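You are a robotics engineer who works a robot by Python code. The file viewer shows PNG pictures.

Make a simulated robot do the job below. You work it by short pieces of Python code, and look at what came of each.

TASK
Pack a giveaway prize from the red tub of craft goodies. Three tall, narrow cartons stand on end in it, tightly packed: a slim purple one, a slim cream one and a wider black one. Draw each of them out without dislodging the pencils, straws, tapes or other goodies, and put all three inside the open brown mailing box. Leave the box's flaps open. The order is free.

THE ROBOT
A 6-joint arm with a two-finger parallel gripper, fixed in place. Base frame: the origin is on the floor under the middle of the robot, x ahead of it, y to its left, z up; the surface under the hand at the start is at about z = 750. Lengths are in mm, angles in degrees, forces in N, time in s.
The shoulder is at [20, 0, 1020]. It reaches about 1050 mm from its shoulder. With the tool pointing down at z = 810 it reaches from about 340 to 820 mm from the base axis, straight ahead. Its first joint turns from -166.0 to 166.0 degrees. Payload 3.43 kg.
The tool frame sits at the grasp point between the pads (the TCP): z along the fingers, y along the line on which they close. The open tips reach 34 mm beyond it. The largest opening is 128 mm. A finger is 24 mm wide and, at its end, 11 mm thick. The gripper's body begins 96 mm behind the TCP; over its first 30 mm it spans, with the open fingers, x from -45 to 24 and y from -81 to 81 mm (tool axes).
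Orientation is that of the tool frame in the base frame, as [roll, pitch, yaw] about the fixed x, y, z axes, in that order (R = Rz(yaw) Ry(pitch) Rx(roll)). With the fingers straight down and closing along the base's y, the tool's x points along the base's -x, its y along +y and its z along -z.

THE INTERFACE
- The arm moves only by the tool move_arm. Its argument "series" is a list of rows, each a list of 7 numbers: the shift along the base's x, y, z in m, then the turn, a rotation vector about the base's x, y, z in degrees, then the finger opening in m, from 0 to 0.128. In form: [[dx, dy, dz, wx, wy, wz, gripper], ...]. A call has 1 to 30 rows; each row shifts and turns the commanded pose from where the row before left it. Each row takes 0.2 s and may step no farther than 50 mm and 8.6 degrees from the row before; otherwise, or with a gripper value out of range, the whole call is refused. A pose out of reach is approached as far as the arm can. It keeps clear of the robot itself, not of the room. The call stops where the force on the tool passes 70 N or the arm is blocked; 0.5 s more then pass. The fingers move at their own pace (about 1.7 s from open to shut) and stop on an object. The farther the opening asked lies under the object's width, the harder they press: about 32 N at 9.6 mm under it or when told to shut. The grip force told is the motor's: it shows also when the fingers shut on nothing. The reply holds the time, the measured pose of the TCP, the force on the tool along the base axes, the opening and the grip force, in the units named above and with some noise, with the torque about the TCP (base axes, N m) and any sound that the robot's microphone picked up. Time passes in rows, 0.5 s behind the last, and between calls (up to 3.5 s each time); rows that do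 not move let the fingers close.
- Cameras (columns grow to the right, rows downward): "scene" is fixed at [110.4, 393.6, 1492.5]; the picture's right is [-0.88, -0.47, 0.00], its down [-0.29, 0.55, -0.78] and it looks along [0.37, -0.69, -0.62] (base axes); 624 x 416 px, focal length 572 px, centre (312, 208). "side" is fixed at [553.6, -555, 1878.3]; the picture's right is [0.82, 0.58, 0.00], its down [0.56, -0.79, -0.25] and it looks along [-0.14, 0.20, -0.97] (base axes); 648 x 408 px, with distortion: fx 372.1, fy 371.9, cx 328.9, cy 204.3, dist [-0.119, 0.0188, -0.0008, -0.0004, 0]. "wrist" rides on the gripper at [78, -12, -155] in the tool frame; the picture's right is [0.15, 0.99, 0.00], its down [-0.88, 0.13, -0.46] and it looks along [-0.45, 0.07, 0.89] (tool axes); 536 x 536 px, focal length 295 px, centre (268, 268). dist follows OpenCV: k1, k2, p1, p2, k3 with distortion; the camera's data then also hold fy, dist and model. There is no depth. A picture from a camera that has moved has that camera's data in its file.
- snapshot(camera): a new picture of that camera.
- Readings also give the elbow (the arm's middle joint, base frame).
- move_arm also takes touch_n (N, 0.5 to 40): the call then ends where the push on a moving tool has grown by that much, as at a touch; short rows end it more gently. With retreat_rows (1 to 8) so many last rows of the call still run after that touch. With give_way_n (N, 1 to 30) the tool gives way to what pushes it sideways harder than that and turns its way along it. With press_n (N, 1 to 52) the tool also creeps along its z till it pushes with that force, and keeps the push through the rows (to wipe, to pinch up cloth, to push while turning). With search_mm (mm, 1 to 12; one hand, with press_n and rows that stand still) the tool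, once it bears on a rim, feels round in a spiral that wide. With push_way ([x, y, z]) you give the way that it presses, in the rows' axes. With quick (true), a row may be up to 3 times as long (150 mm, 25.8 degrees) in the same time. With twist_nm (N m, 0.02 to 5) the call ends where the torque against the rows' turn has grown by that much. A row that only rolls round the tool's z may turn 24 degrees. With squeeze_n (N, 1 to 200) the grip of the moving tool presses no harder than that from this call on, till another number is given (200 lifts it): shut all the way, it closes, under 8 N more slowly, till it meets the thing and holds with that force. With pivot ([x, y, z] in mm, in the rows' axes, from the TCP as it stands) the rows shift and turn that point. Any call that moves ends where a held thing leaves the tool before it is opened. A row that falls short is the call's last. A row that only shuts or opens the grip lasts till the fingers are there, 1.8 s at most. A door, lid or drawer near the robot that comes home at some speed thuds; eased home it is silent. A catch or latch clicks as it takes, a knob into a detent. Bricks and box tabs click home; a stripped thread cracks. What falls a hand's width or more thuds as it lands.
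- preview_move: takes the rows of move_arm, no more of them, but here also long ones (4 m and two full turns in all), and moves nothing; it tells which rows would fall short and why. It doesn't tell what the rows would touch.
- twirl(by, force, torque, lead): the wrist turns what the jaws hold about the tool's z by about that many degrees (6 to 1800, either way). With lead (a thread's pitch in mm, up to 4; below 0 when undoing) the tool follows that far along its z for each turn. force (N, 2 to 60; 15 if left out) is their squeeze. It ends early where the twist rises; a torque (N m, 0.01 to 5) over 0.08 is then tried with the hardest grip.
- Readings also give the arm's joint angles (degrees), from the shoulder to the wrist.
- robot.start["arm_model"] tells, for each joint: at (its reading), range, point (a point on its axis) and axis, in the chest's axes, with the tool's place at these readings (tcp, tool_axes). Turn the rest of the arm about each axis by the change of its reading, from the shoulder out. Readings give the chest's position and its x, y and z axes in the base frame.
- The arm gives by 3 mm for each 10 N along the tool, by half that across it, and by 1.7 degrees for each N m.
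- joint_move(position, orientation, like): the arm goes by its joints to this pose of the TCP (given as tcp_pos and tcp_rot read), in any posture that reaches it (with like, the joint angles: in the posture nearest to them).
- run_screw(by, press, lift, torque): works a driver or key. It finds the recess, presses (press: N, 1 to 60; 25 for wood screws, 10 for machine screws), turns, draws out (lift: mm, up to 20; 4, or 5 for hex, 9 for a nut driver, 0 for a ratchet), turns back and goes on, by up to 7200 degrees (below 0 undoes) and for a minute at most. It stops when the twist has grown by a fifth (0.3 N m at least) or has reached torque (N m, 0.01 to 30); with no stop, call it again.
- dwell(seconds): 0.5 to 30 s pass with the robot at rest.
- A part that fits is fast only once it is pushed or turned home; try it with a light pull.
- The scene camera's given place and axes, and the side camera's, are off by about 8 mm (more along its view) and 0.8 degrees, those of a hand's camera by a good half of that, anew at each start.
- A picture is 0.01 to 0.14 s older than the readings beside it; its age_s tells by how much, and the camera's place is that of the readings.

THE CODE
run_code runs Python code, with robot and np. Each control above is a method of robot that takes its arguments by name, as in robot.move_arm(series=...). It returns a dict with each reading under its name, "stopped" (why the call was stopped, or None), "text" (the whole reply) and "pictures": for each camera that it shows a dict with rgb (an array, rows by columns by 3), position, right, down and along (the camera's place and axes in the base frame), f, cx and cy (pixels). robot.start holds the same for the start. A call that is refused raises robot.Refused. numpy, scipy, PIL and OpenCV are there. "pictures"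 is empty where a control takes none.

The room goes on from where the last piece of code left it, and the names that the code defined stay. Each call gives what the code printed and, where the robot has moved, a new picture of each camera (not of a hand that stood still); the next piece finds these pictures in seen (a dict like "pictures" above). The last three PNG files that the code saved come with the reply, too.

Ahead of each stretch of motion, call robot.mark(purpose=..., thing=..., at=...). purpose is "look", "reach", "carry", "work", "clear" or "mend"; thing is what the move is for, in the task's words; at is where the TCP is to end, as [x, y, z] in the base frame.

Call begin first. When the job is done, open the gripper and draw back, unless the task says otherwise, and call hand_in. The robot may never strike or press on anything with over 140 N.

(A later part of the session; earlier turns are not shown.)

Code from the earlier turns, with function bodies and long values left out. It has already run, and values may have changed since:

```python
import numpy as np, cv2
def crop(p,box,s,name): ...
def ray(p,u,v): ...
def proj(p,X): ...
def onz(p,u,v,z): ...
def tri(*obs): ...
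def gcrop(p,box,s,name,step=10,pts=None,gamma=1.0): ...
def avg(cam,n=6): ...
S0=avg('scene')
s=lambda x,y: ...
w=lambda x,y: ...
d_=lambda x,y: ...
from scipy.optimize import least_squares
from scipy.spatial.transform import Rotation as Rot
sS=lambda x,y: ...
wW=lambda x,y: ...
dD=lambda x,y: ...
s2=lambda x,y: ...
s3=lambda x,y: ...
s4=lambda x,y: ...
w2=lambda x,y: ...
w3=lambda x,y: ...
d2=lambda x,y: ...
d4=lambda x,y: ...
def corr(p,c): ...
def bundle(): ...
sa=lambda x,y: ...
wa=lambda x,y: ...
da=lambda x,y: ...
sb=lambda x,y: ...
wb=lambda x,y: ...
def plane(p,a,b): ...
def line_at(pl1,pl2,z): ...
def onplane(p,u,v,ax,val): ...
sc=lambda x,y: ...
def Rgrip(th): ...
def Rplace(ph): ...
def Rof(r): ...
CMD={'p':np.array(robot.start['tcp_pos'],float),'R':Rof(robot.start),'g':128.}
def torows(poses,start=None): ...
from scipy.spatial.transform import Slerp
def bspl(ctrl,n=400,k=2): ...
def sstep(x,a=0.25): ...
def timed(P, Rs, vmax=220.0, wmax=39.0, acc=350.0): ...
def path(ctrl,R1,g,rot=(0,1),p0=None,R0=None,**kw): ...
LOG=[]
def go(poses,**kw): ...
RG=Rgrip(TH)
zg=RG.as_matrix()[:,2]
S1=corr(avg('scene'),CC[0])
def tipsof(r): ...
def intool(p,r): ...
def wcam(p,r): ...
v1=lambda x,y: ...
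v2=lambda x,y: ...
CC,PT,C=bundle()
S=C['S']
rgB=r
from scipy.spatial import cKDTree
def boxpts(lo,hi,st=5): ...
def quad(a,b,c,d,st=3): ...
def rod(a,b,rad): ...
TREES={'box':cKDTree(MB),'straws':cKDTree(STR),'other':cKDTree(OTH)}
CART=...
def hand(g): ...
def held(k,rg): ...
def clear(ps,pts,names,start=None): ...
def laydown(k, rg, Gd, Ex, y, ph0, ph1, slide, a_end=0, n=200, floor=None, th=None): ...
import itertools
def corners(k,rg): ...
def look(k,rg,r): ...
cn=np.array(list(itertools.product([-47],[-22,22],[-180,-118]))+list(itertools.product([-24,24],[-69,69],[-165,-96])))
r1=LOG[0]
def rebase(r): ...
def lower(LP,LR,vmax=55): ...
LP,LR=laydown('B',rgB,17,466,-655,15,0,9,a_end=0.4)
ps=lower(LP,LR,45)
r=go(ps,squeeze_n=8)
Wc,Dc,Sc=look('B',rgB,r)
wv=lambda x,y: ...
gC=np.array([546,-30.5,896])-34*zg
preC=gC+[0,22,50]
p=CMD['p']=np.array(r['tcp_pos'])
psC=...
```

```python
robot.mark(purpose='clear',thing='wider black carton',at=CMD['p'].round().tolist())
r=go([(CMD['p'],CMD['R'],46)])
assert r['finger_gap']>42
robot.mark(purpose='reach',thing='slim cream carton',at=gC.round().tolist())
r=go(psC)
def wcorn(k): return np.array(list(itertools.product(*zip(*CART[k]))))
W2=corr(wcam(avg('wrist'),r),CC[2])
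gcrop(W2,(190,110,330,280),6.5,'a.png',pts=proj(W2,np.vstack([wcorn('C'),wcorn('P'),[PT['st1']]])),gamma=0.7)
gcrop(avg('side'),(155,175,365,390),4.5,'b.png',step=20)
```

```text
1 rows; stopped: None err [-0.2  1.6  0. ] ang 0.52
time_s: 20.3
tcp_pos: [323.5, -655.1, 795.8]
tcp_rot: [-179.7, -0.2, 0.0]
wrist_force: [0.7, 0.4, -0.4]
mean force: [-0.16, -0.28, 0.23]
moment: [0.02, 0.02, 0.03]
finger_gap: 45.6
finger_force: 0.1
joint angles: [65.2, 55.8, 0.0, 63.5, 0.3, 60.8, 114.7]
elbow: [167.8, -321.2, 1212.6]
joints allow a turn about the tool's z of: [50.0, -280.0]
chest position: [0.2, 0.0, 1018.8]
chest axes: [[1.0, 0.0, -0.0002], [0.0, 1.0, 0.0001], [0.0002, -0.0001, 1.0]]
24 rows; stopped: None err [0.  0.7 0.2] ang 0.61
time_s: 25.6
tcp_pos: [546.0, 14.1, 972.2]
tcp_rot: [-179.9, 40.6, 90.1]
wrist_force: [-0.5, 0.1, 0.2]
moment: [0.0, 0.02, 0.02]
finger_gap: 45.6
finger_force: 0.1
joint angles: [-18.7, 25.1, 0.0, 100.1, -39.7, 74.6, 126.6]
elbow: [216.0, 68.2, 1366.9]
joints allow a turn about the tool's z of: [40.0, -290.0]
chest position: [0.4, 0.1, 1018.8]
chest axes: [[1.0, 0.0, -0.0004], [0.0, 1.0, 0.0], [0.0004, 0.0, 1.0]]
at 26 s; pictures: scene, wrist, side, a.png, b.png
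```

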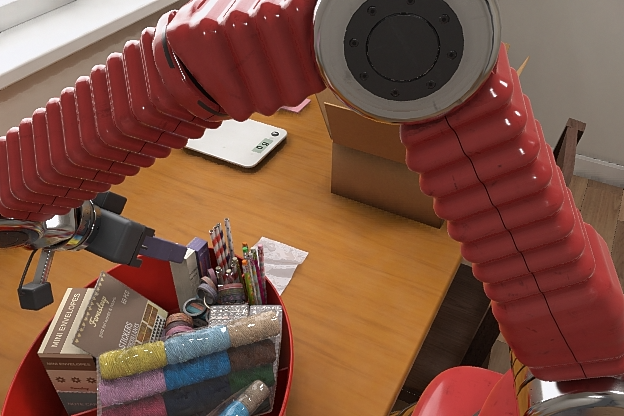

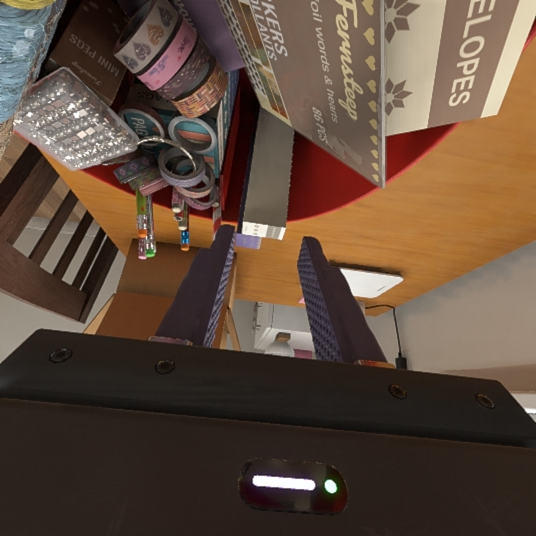

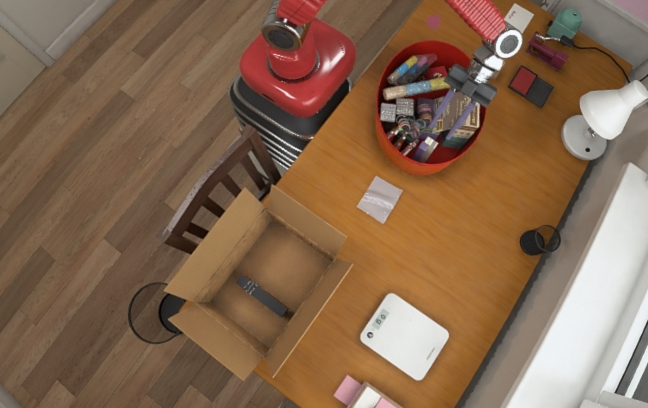

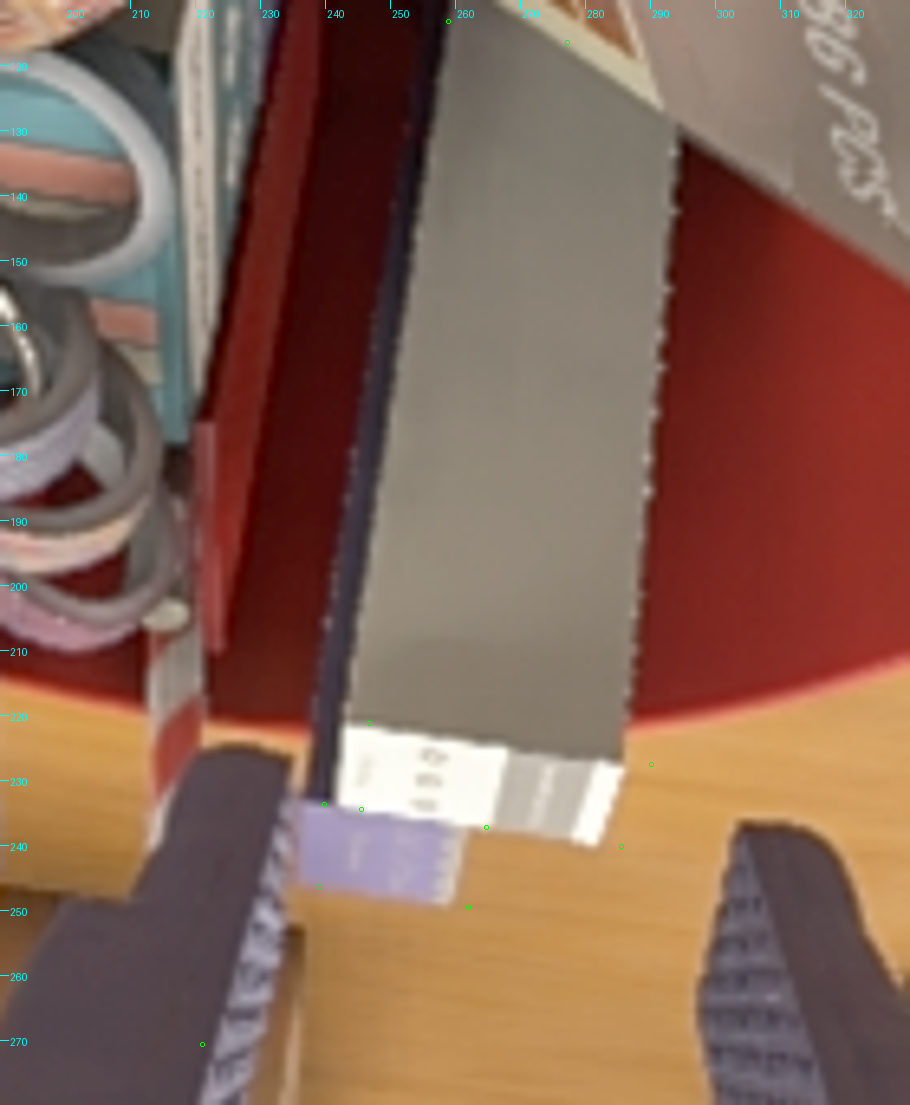

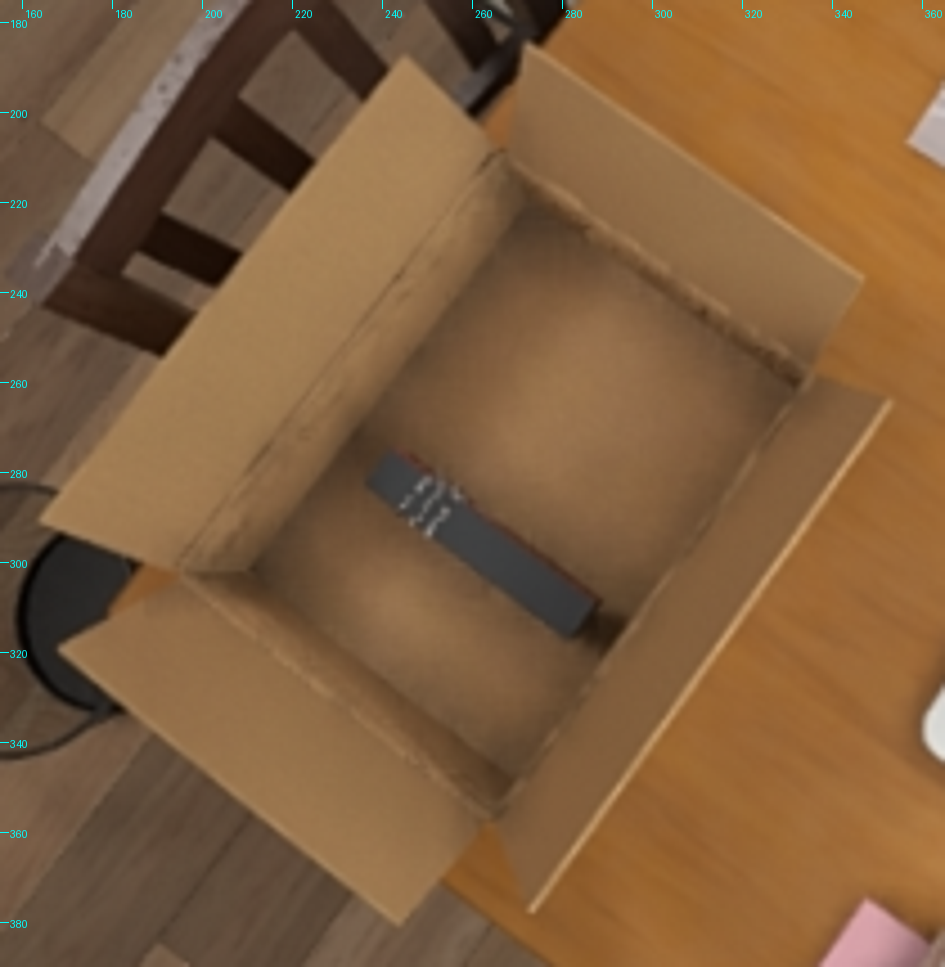

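```python
def offset(Wc,obs):
    f=lambda d:np.r_[np.concatenate([proj(Wc,np.array(X)+d)[0]-uv for X,uv in obs])/0.4,d/3]
    s=least_squares(f,np.zeros(3));return s.x,np.abs(s.fun[:-3]*0.4).max()
q=lambda x,y:np.array([190+x/6.5,110+y/6.5])
off,e=offset(W2,[(PT['C-x+y'],q(342,724)),(PT['C+x+y'],q(624,763)),(PT['C+x-y'],q(598,846)),(PT['P+x-y'],q(449,906)),(PT['stk'],np.array([384.5,187.5]))])
print(off,e)
off2,e=offset(W2,[(PT['C-x+y'],q(342,724)),(PT['C+x+y'],q(624,763)),(PT['C+x-y'],q(598,846)),(PT['P+x-y'],q(449,906))]);print(off2,e)
assert np.linalg.norm(off2)<5
rebase(r)
gC=np.array([545.9,-30.5,896])-34*zg+off2
robot.mark(purpose='reach',thing='slim cream carton',at=gC.round().tolist())
r=go(path([gC+[0,9,20],gC],RG,46,vmax=70,acc=200))
W3=corr(wcam(avg('wrist'),r),CC[2])
gcrop(W3,(190,170,340,330),6,'a.png',pts=proj(W3,np.vstack([wcorn('C'),wcorn('P'),[PT['st1']]])+off2),gamma=0.7)
gcrop(avg('scene'),(140,215,250,315),9,'b.png',gamma=0.8)
gcrop(avg('side'),(395,115,455,175),14,'c.png',gamma=0.8)
```

```text
[-3.2  0.7  0.6] 0.48763054077284096
[-3.1  0.3  0.5] 0.4233147943894551
6 rows; stopped: None err [2.9 1.8 1.8] ang 0.27
time_s: 27.1
tcp_pos: [545.7, -6.5, 924.3]
tcp_rot: [179.9, 39.9, 89.7]
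wrist_force: [0.2, 0.2, -0.8]
moment: [0.01, 0.05, -0.02]
finger_gap: 45.6
finger_force: 0.0
joint angles: [-16.4, 27.5, 0.0, 104.0, -41.5, 68.1, 129.6]
elbow: [231.6, 63.7, 1353.9]
joints allow a turn about the tool's z of: [40.0, -300.0]
chest position: [0.4, 0.1, 1018.8]
chest axes: [[1.0, 0.0, -0.0004], [0.0, 1.0, 0.0], [0.0004, 0.0, 1.0]]
at 27 s; pictures: scene, wrist, side, a.png, b.png, c.png
```

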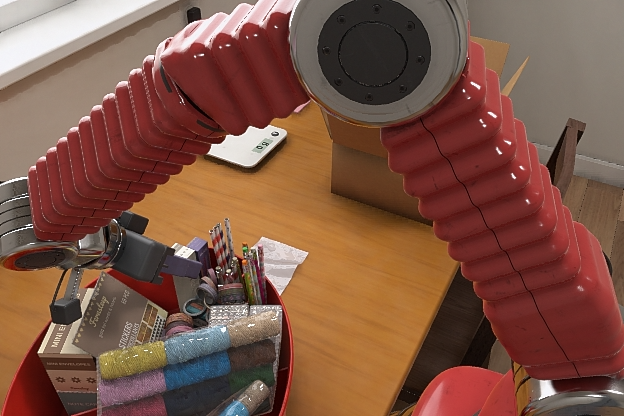

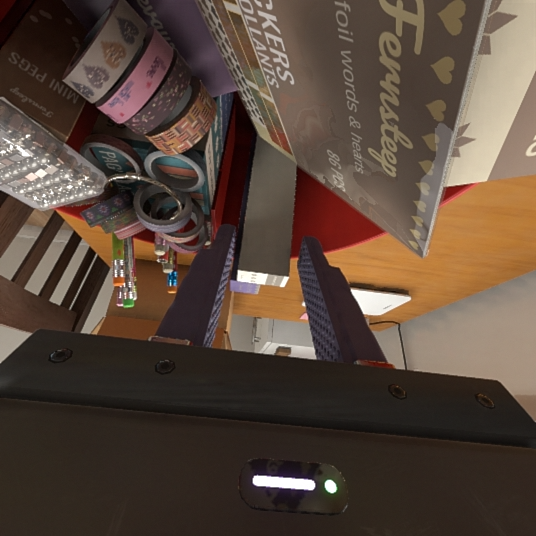

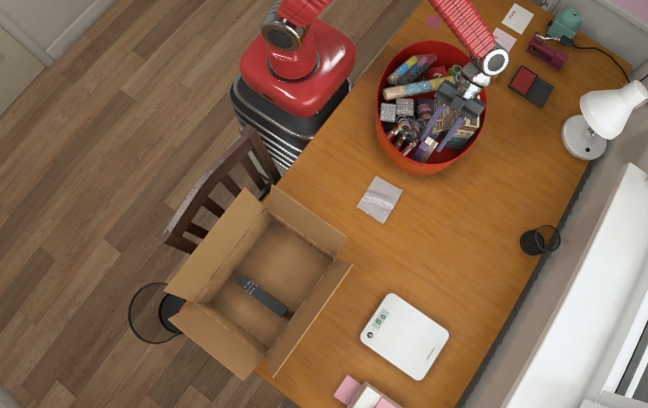

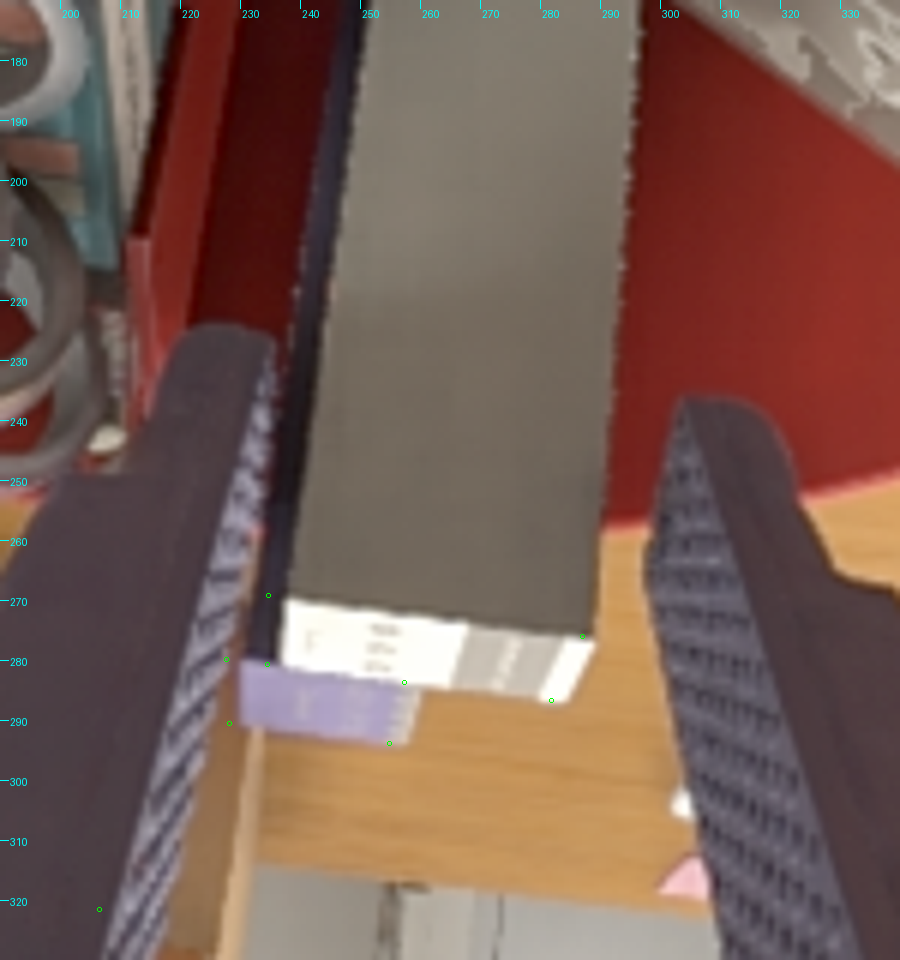

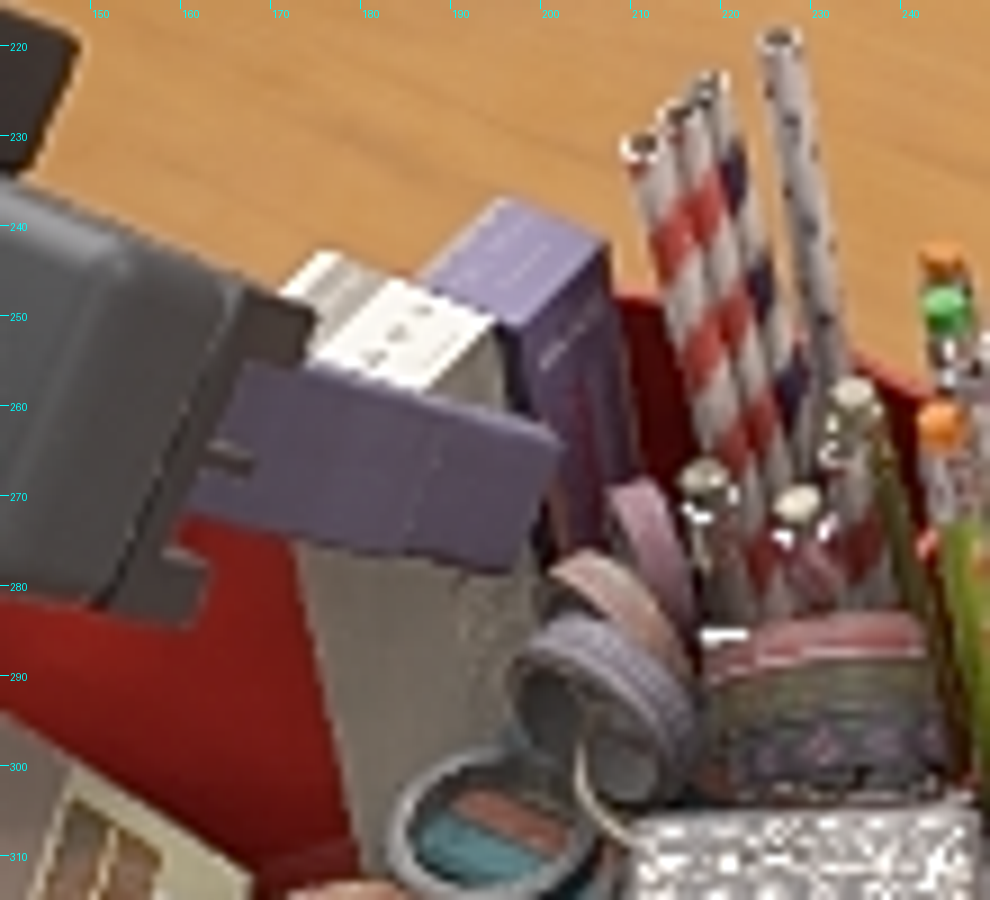

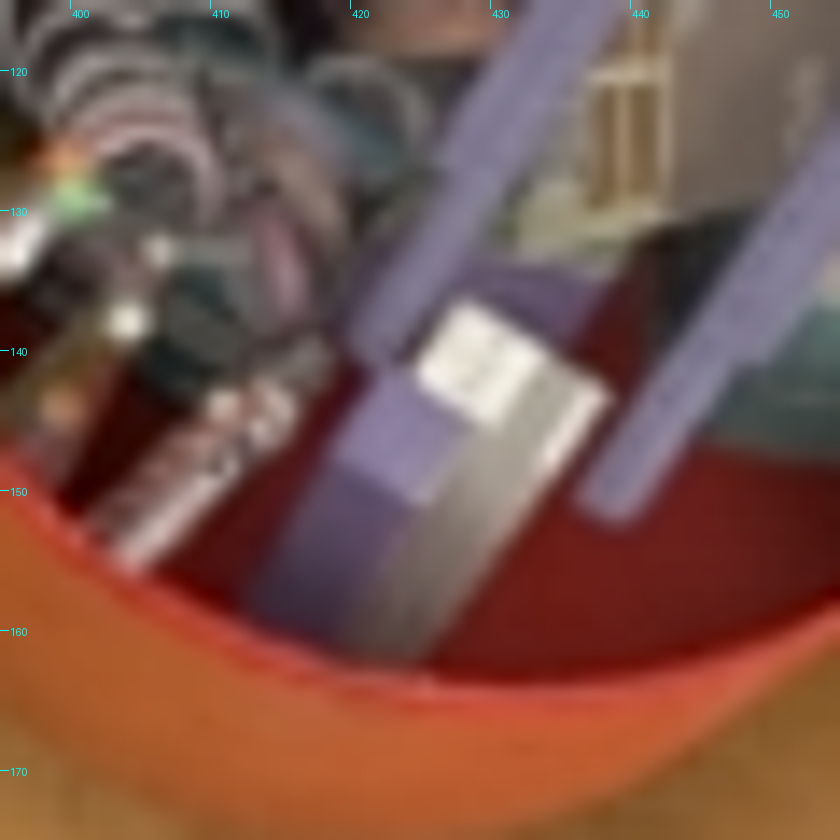

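```python
q=lambda x,y:np.array([190+x/6,170+y/6])
off3,e=offset(W3,[(PT['C-x+y'],q(286,598)),(PT['C+x+y'],q(595,640)),(PT['C+x-y'],q(566,704)),(PT['P+x-y'],q(406,746)),(PT['C-x-y'],q(282,664)),(PT['P-x-y'],q(241,725))]);print(off3,e)
real=np.array(r['tcp_pos'])-off3
print('real tcp',real,'tip corners',real+Rof(r).apply([[-12,-22.8,34],[12,-22.8,34]]))
print([onplane(S,140+x/9,215+y/9,0,real[0]-33.8) for x,y in [(562,440),(505,577)]])
```

```text
[-1.6  1.5  1.2] 1.4162962138683497
real tcp [547.3  -8.  923.1] tip corners [[524.4 -38.9 904.7]
 [524.5 -20.5 889.3]]
[array([513.5, -36.6, 906.1]), array([513.5, -18.6, 891.4])]
at 27 s; pictures: none, as the robot has not moved
```

```python
rebase(r)
g2=CMD['p']+[-1.3,-1.3,-1.5]
robot.mark(purpose='reach',thing='slim cream carton',at=g2.round().tolist())
r=go([(g2,CMD['R'],41),(g2,CMD['R'],0)],squeeze_n=10)
rgC=r
Wg=corr(wcam(avg('wrist'),r),CC[2]);WgC=Wg
gcrop(Wg,(190,170,340,330),6,'a.png',gamma=0.7)
if 32<r['finger_gap']<36.2 and r['finger_force']>5:
    rebase(r)
    robot.mark(purpose='carry',thing='slim cream carton',at=[328,-597,790])
    r=go(path([CMD['p']+[0,0,25],CMD['p']+[0,5,80]],CMD['R'],0,vmax=70,acc=150),squeeze_n=16)
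    gcrop(avg('wrist'),(150,40,390,330),3.6,'c.png',gamma=0.7,step=20)
gcrop(avg('scene'),(100,170,280,330),6,'b.png')
```

```text
2 rows; stopped: None err [-2.   0.2 -0.7] ang 0.1
time_s: 28.9
tcp_pos: [542.4, -7.6, 922.1]
tcp_rot: [179.9, 39.8, 89.7]
wrist_force: [-0.5, -0.2, -0.4]
moment: [0.02, 0.01, 0.0]
finger_gap: 33.5
finger_force: 8.1
joint angles: [-16.4, 27.4, 0.0, 104.5, -41.6, 67.8, 129.7]
elbow: [230.0, 60.8, 1350.6]
joints allow a turn about the tool's z of: [40.0, -300.0]
chest position: [0.4, 0.1, 1018.8]
chest axes: [[1.0, 0.0, -0.0004], [0.0, 1.0, 0.0], [0.0004, 0.0, 1.0]]
9 rows; stopped: None err [0.1 0.4 0.9] ang 0.1
time_s: 31.0
tcp_pos: [542.5, -2.2, 1003.0]
tcp_rot: [179.9, 39.8, 89.8]
wrist_force: [-1.0, 0.3, -0.1]
moment: [0.0, 0.01, -0.01]
finger_gap: 32.9
finger_force: 15.3
joint angles: [-16.9, 21.6, 0.0, 100.2, -39.2, 75.8, 123.2]
elbow: [196.6, 55.7, 1374.3]
joints allow a turn about the tool's z of: [50.0, -290.0]
chest position: [0.3, 0.1, 1018.8]
chest axes: [[1.0, 0.0, -0.0003], [0.0, 1.0, 0.0], [0.0003, 0.0, 1.0]]
at 31 s; pictures: scene, wrist, side, a.png, c.png, b.png
```

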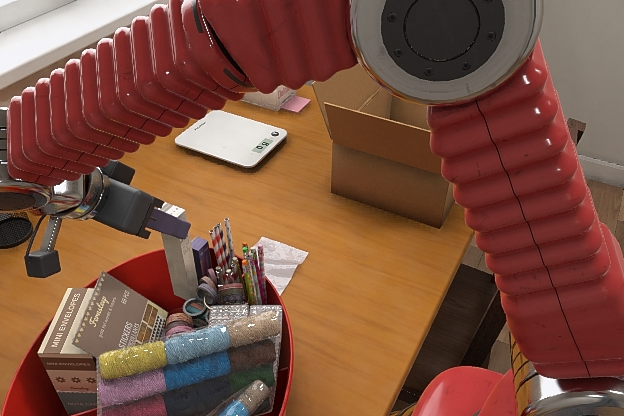

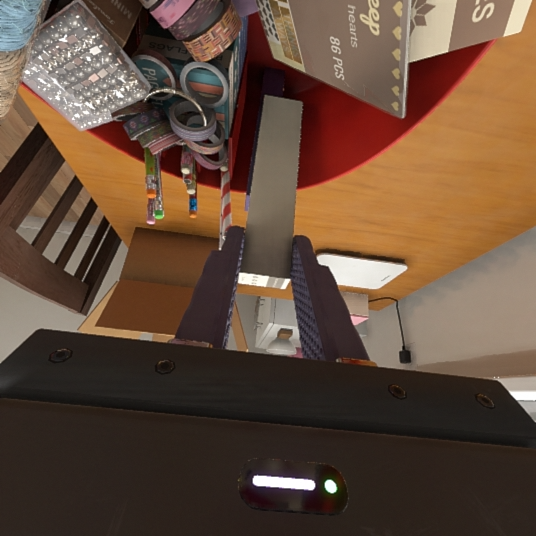

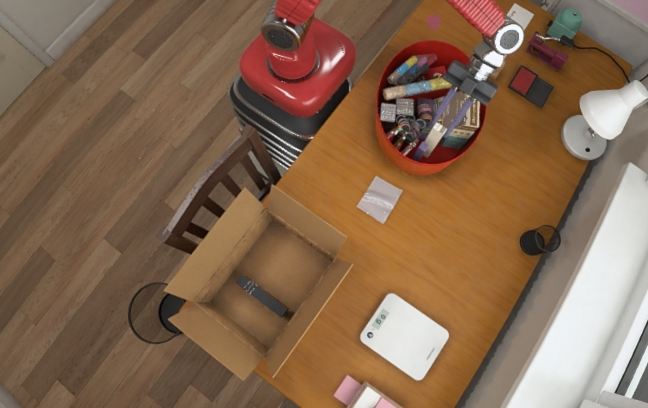

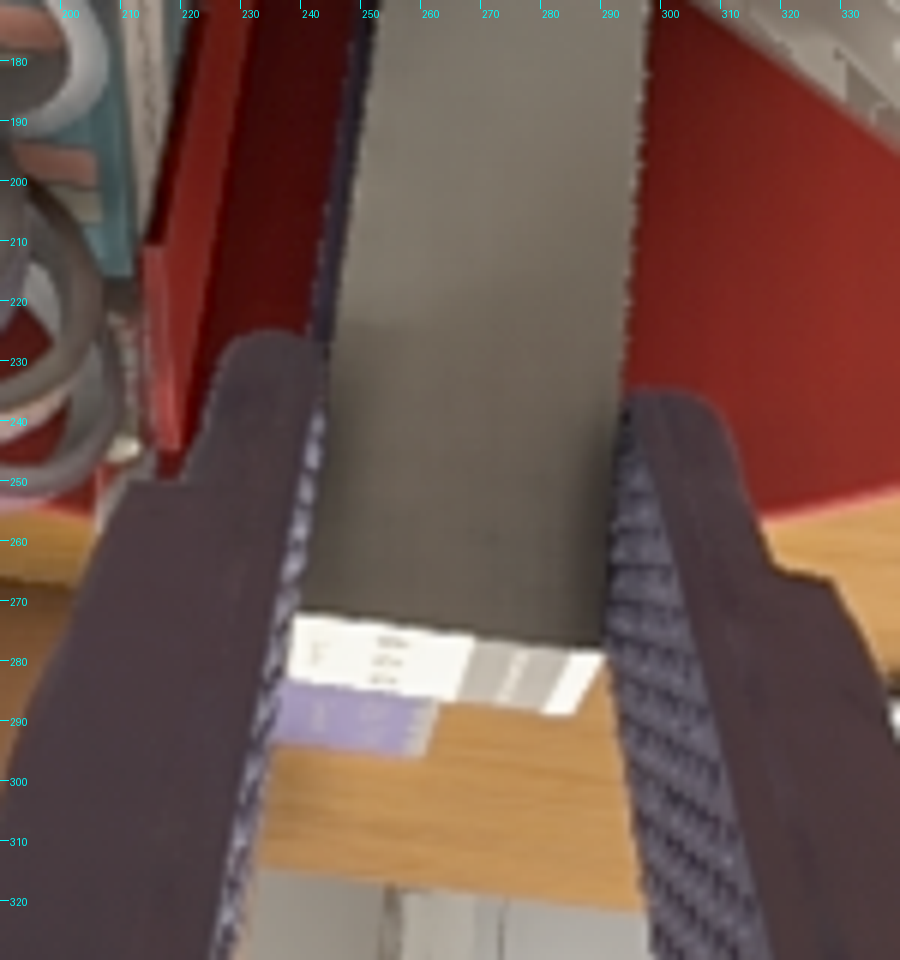

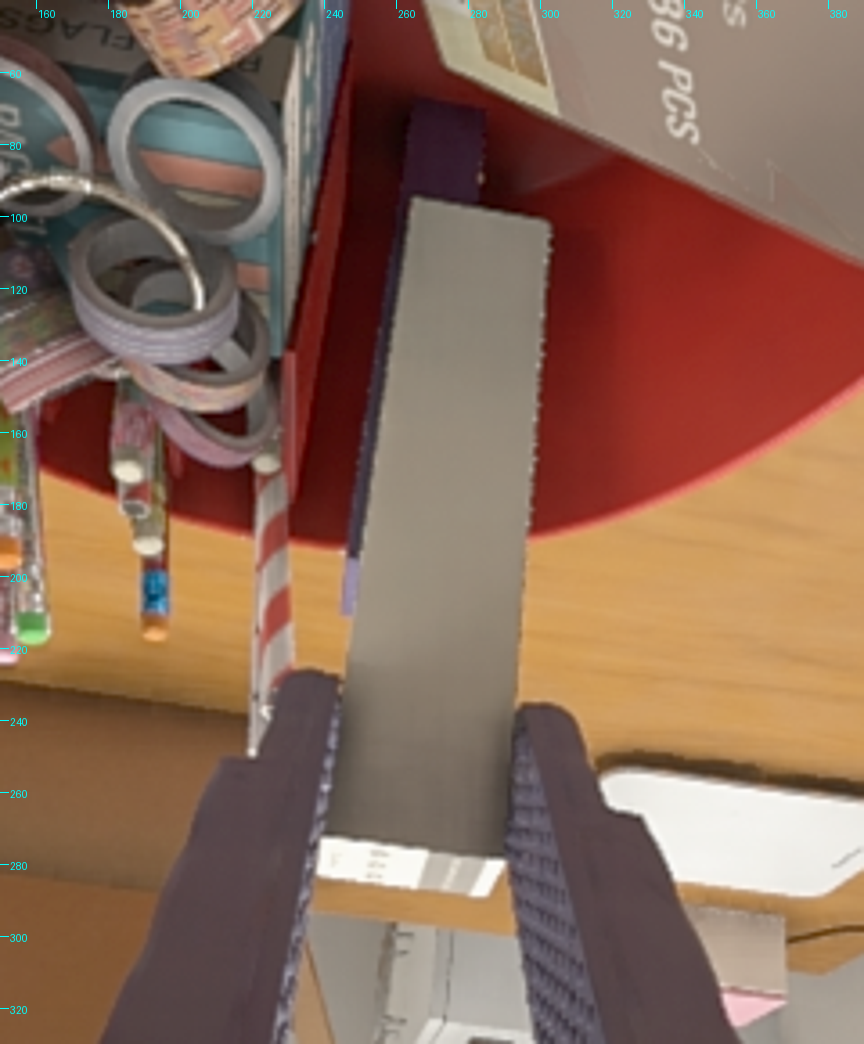

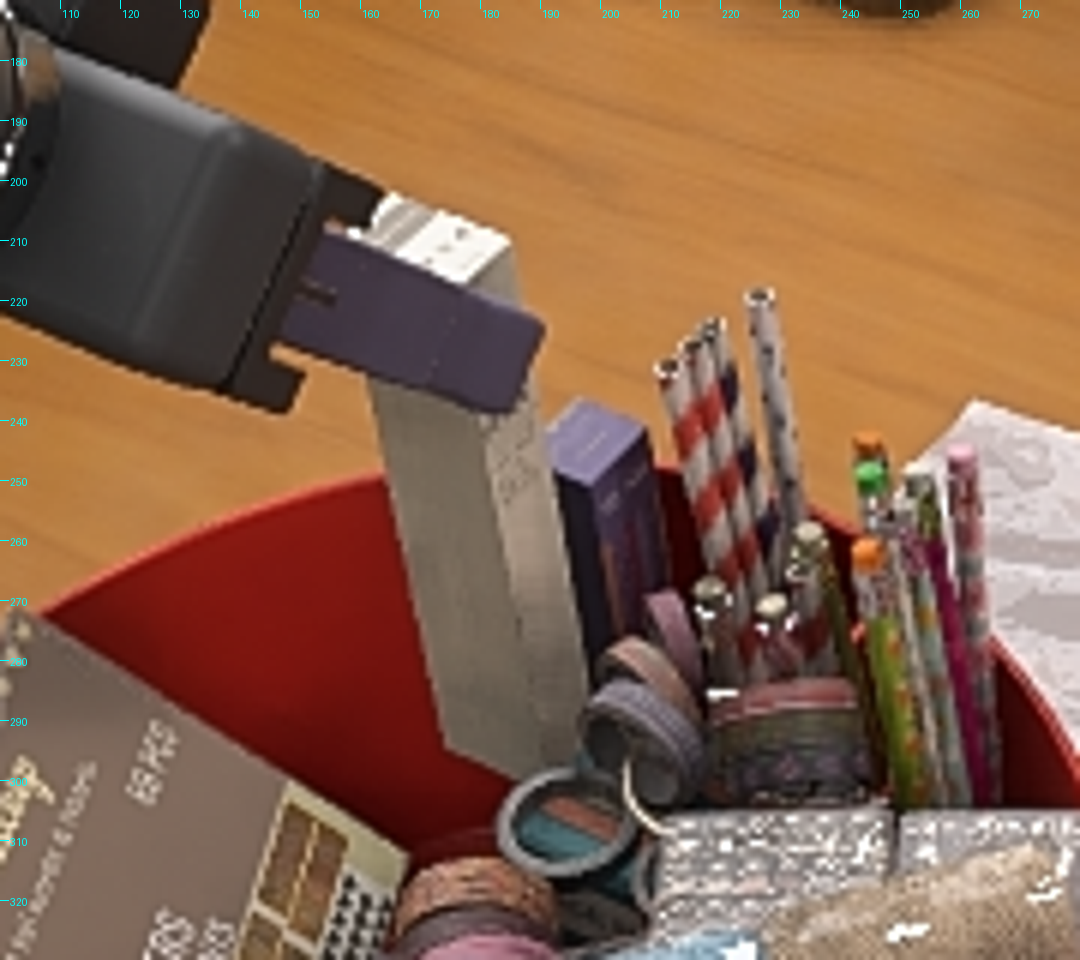

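```python
rgC2=dict(rgC);rgC2['tcp_pos']=[545.9,-9,921.3]
HC=held('C',rgC2)
TREES['Bin']=cKDTree(boxpts([311,-673,753],[478,-641,805],2))
rebase(r);p=CMD['p']
LP,LR=laydown('C',rgC2,24,478,-595,15,2,3)
top=LP[0]+[0,0,22]
ps=path([[p[0],p[1]+2,1055],[p[0]+2,p[1]+3,1170],[480,-160,1178],[380,-400,1175],[top[0],-565,1140],[top[0],top[1],980],top],Rplace(15),0,rot=(0.135,0.78),vmax=lambda P,u:np.where(u<100,130,235))
c1=clear(ps,HC,['box','straws','Bin']);c2=clear(ps[5:],HC,['other','P'],start=ps[4][:2]);c3=clear(ps,hand(34),['box','other'])
print(len(ps),c1,c2,c3,clear(ps[:18],HC,['box']),LP[0],LP[-1])
pv=robot.preview_move(series=torows(ps))['text'];print(pv)
assert 'every row' in pv and min(v[0] for c in(c1,c2,c3) for v in c.values())>10
robot.mark(purpose='carry',thing='slim cream carton',at=LP[-1].round().tolist())
r=go(ps,squeeze_n=16)
Wc,Dc,Sc=look('C',rgC2,r)
```

```text
27 {'box': (14.1, 23), 'straws': (28.8, 0), 'Bin': (29.1, 26)} {'other': (39.1, 0), 'P': (26.7, 0)} {'box': (56.4, 26), 'other': (57.0, 0)} {'box': (34.4, 17)} [ 359.4 -595.   877.9] [ 330.3 -595.   796. ]
every row is in reach
27 rows; stopped: None err [-0.9  0.5 -0.3] ang 0.27
time_s: 36.8
tcp_pos: [358.5, -594.5, 899.6]
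tcp_rot: [179.9, -14.9, -0.2]
wrist_force: [0.4, 0.5, -0.4]
moment: [-0.02, 0.0, 0.0]
finger_gap: 32.9
finger_force: 14.5
joint angles: [65.3, 39.3, 0.0, 79.8, 16.3, 55.5, 106.4]
elbow: [138.7, -255.5, 1303.4]
joints allow a turn about the tool's z of: [60.0, -270.0]
chest position: [0.2, 0.0, 1018.8]
chest axes: [[1.0, 0.0, -0.0002], [0.0, 1.0, 0.0001], [0.0002, -0.0001, 1.0]]
at 37 s; pictures: scene, wrist, side, a.png, b.png, c.png
```

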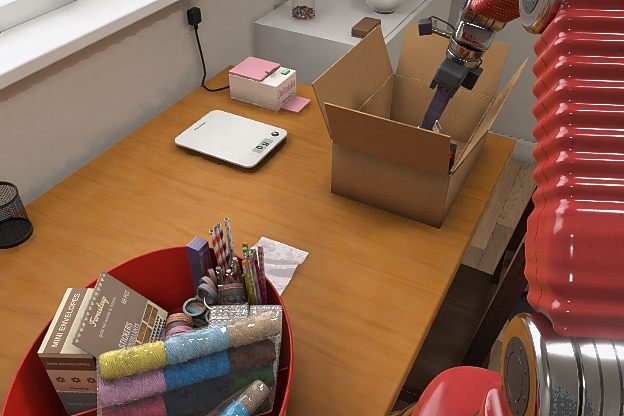

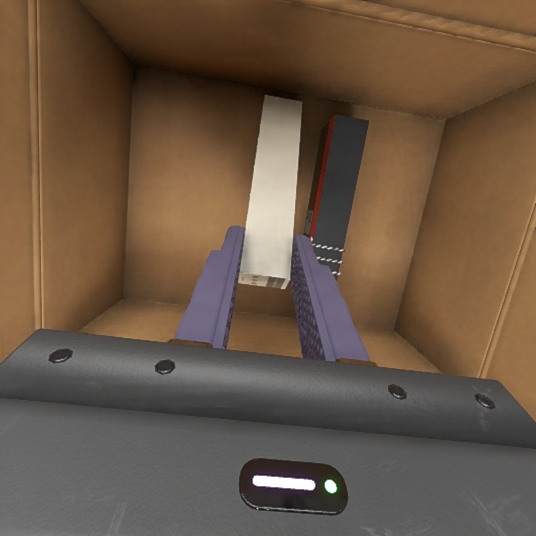

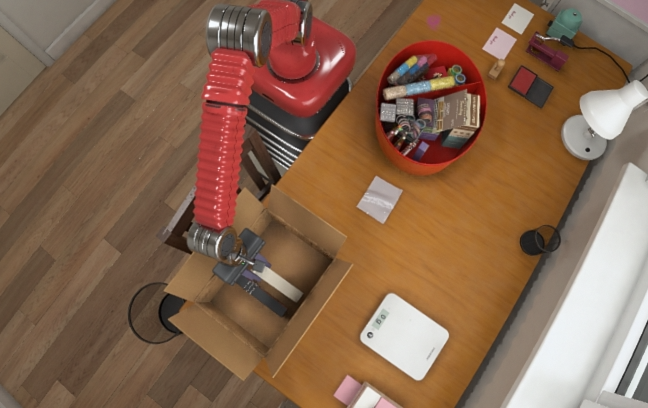

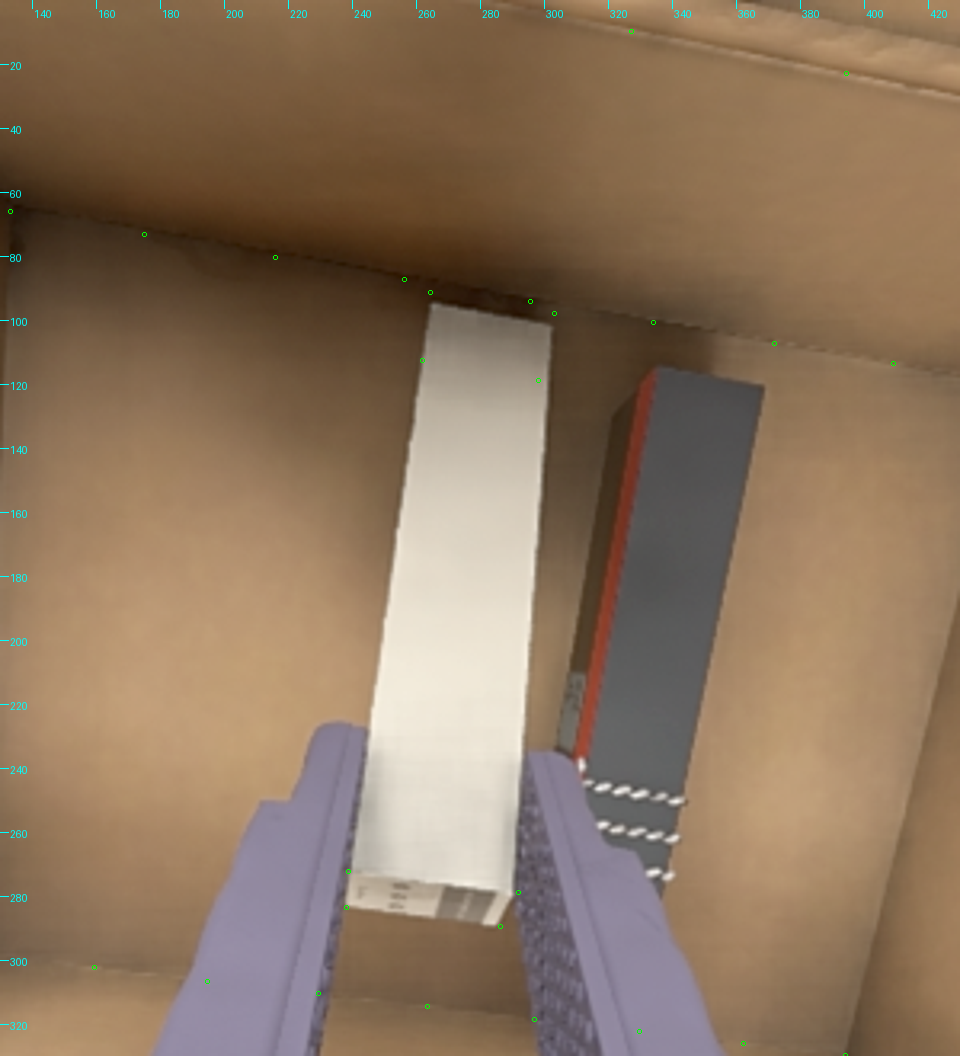

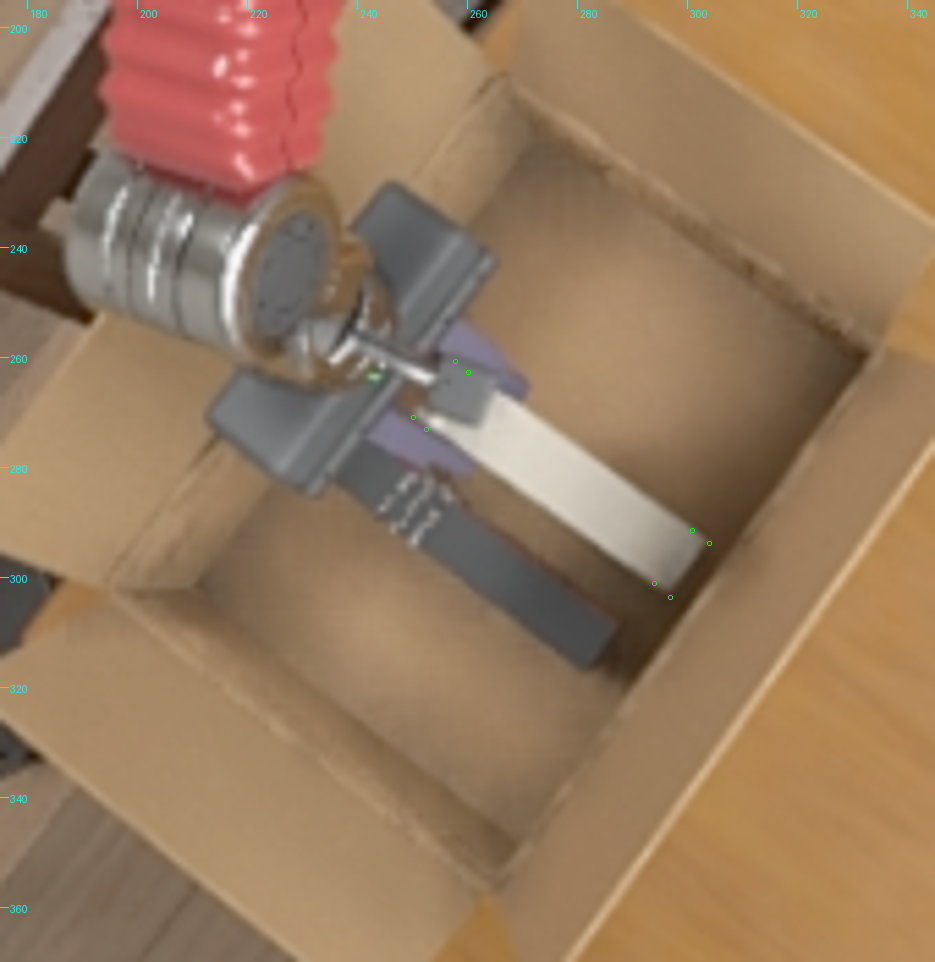

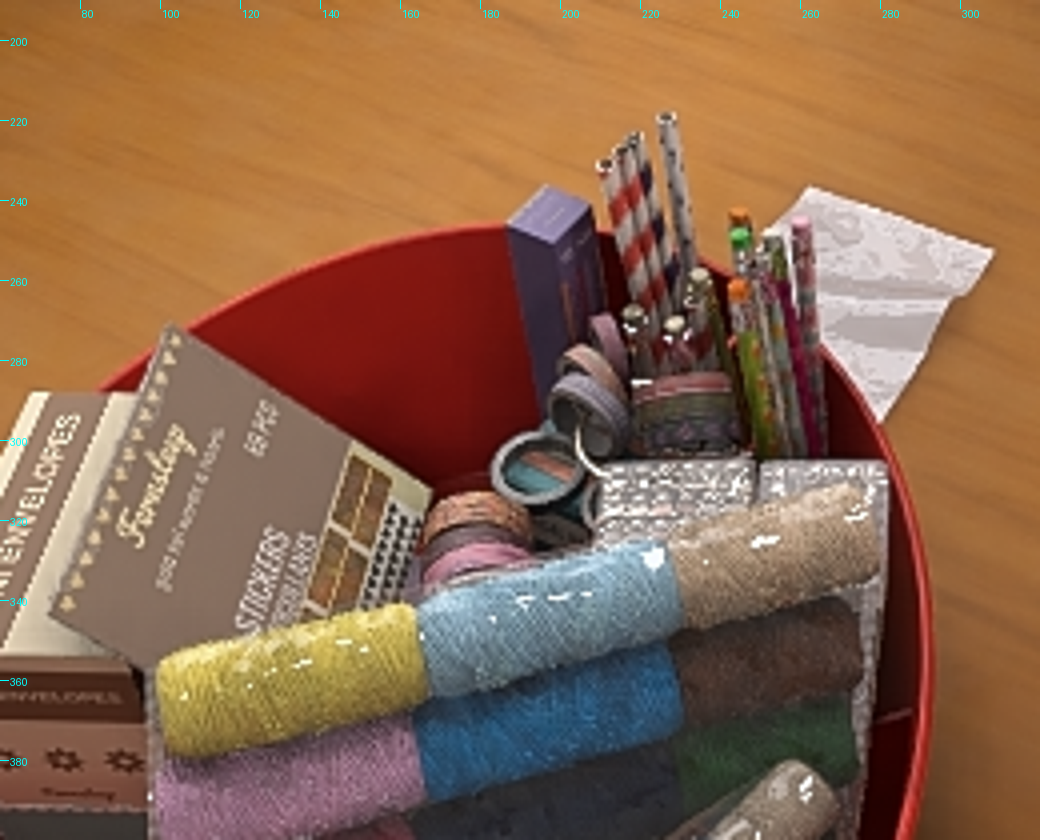

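```python
rebase(r)
LP,LR=laydown('C',rgC2,24,478,-595,15,2,3,floor=752.5)
ps=lower(LP,LR,45)
print(ps[-1][0],clear(ps,hand(44),['box','Bin']))
robot.mark(purpose='carry',thing='slim cream carton',at=LP[-1].round().tolist())
r=go(ps,squeeze_n=8)
Wc,Dc,Sc=look('C',rgC2,r)
gcrop(Sc,(165,210,255,310),9,'c.png',pts=proj(S,wcorn('P')[1::2]))
```

```text
[ 330.3 -595.   794.5] {'box': (16.3, 14), 'Bin': (7.1, 14)}
15 rows; stopped: None err [ 1.4 -1.8  3.7] ang 0.3
time_s: 40.2
tcp_pos: [331.7, -596.8, 798.2]
tcp_rot: [179.8, -2.2, 0.1]
wrist_force: [-0.1, 0.4, 9.2]
moment: [0.0, -0.03, 0.0]
finger_gap: 33.5
finger_force: 8.9
joint angles: [63.2, 47.8, 0.0, 79.0, 2.5, 52.2, 115.2]
elbow: [166.4, -287.6, 1258.4]
joints allow a turn about the tool's z of: [50.0, -280.0]
chest position: [0.2, 0.1, 1018.8]
chest axes: [[1.0, 0.0, -0.0001], [0.0, 1.0, -0.0001], [0.0001, 0.0001, 1.0]]
at 40 s; pictures: scene, wrist, side, a.png, b.png, c.png
```

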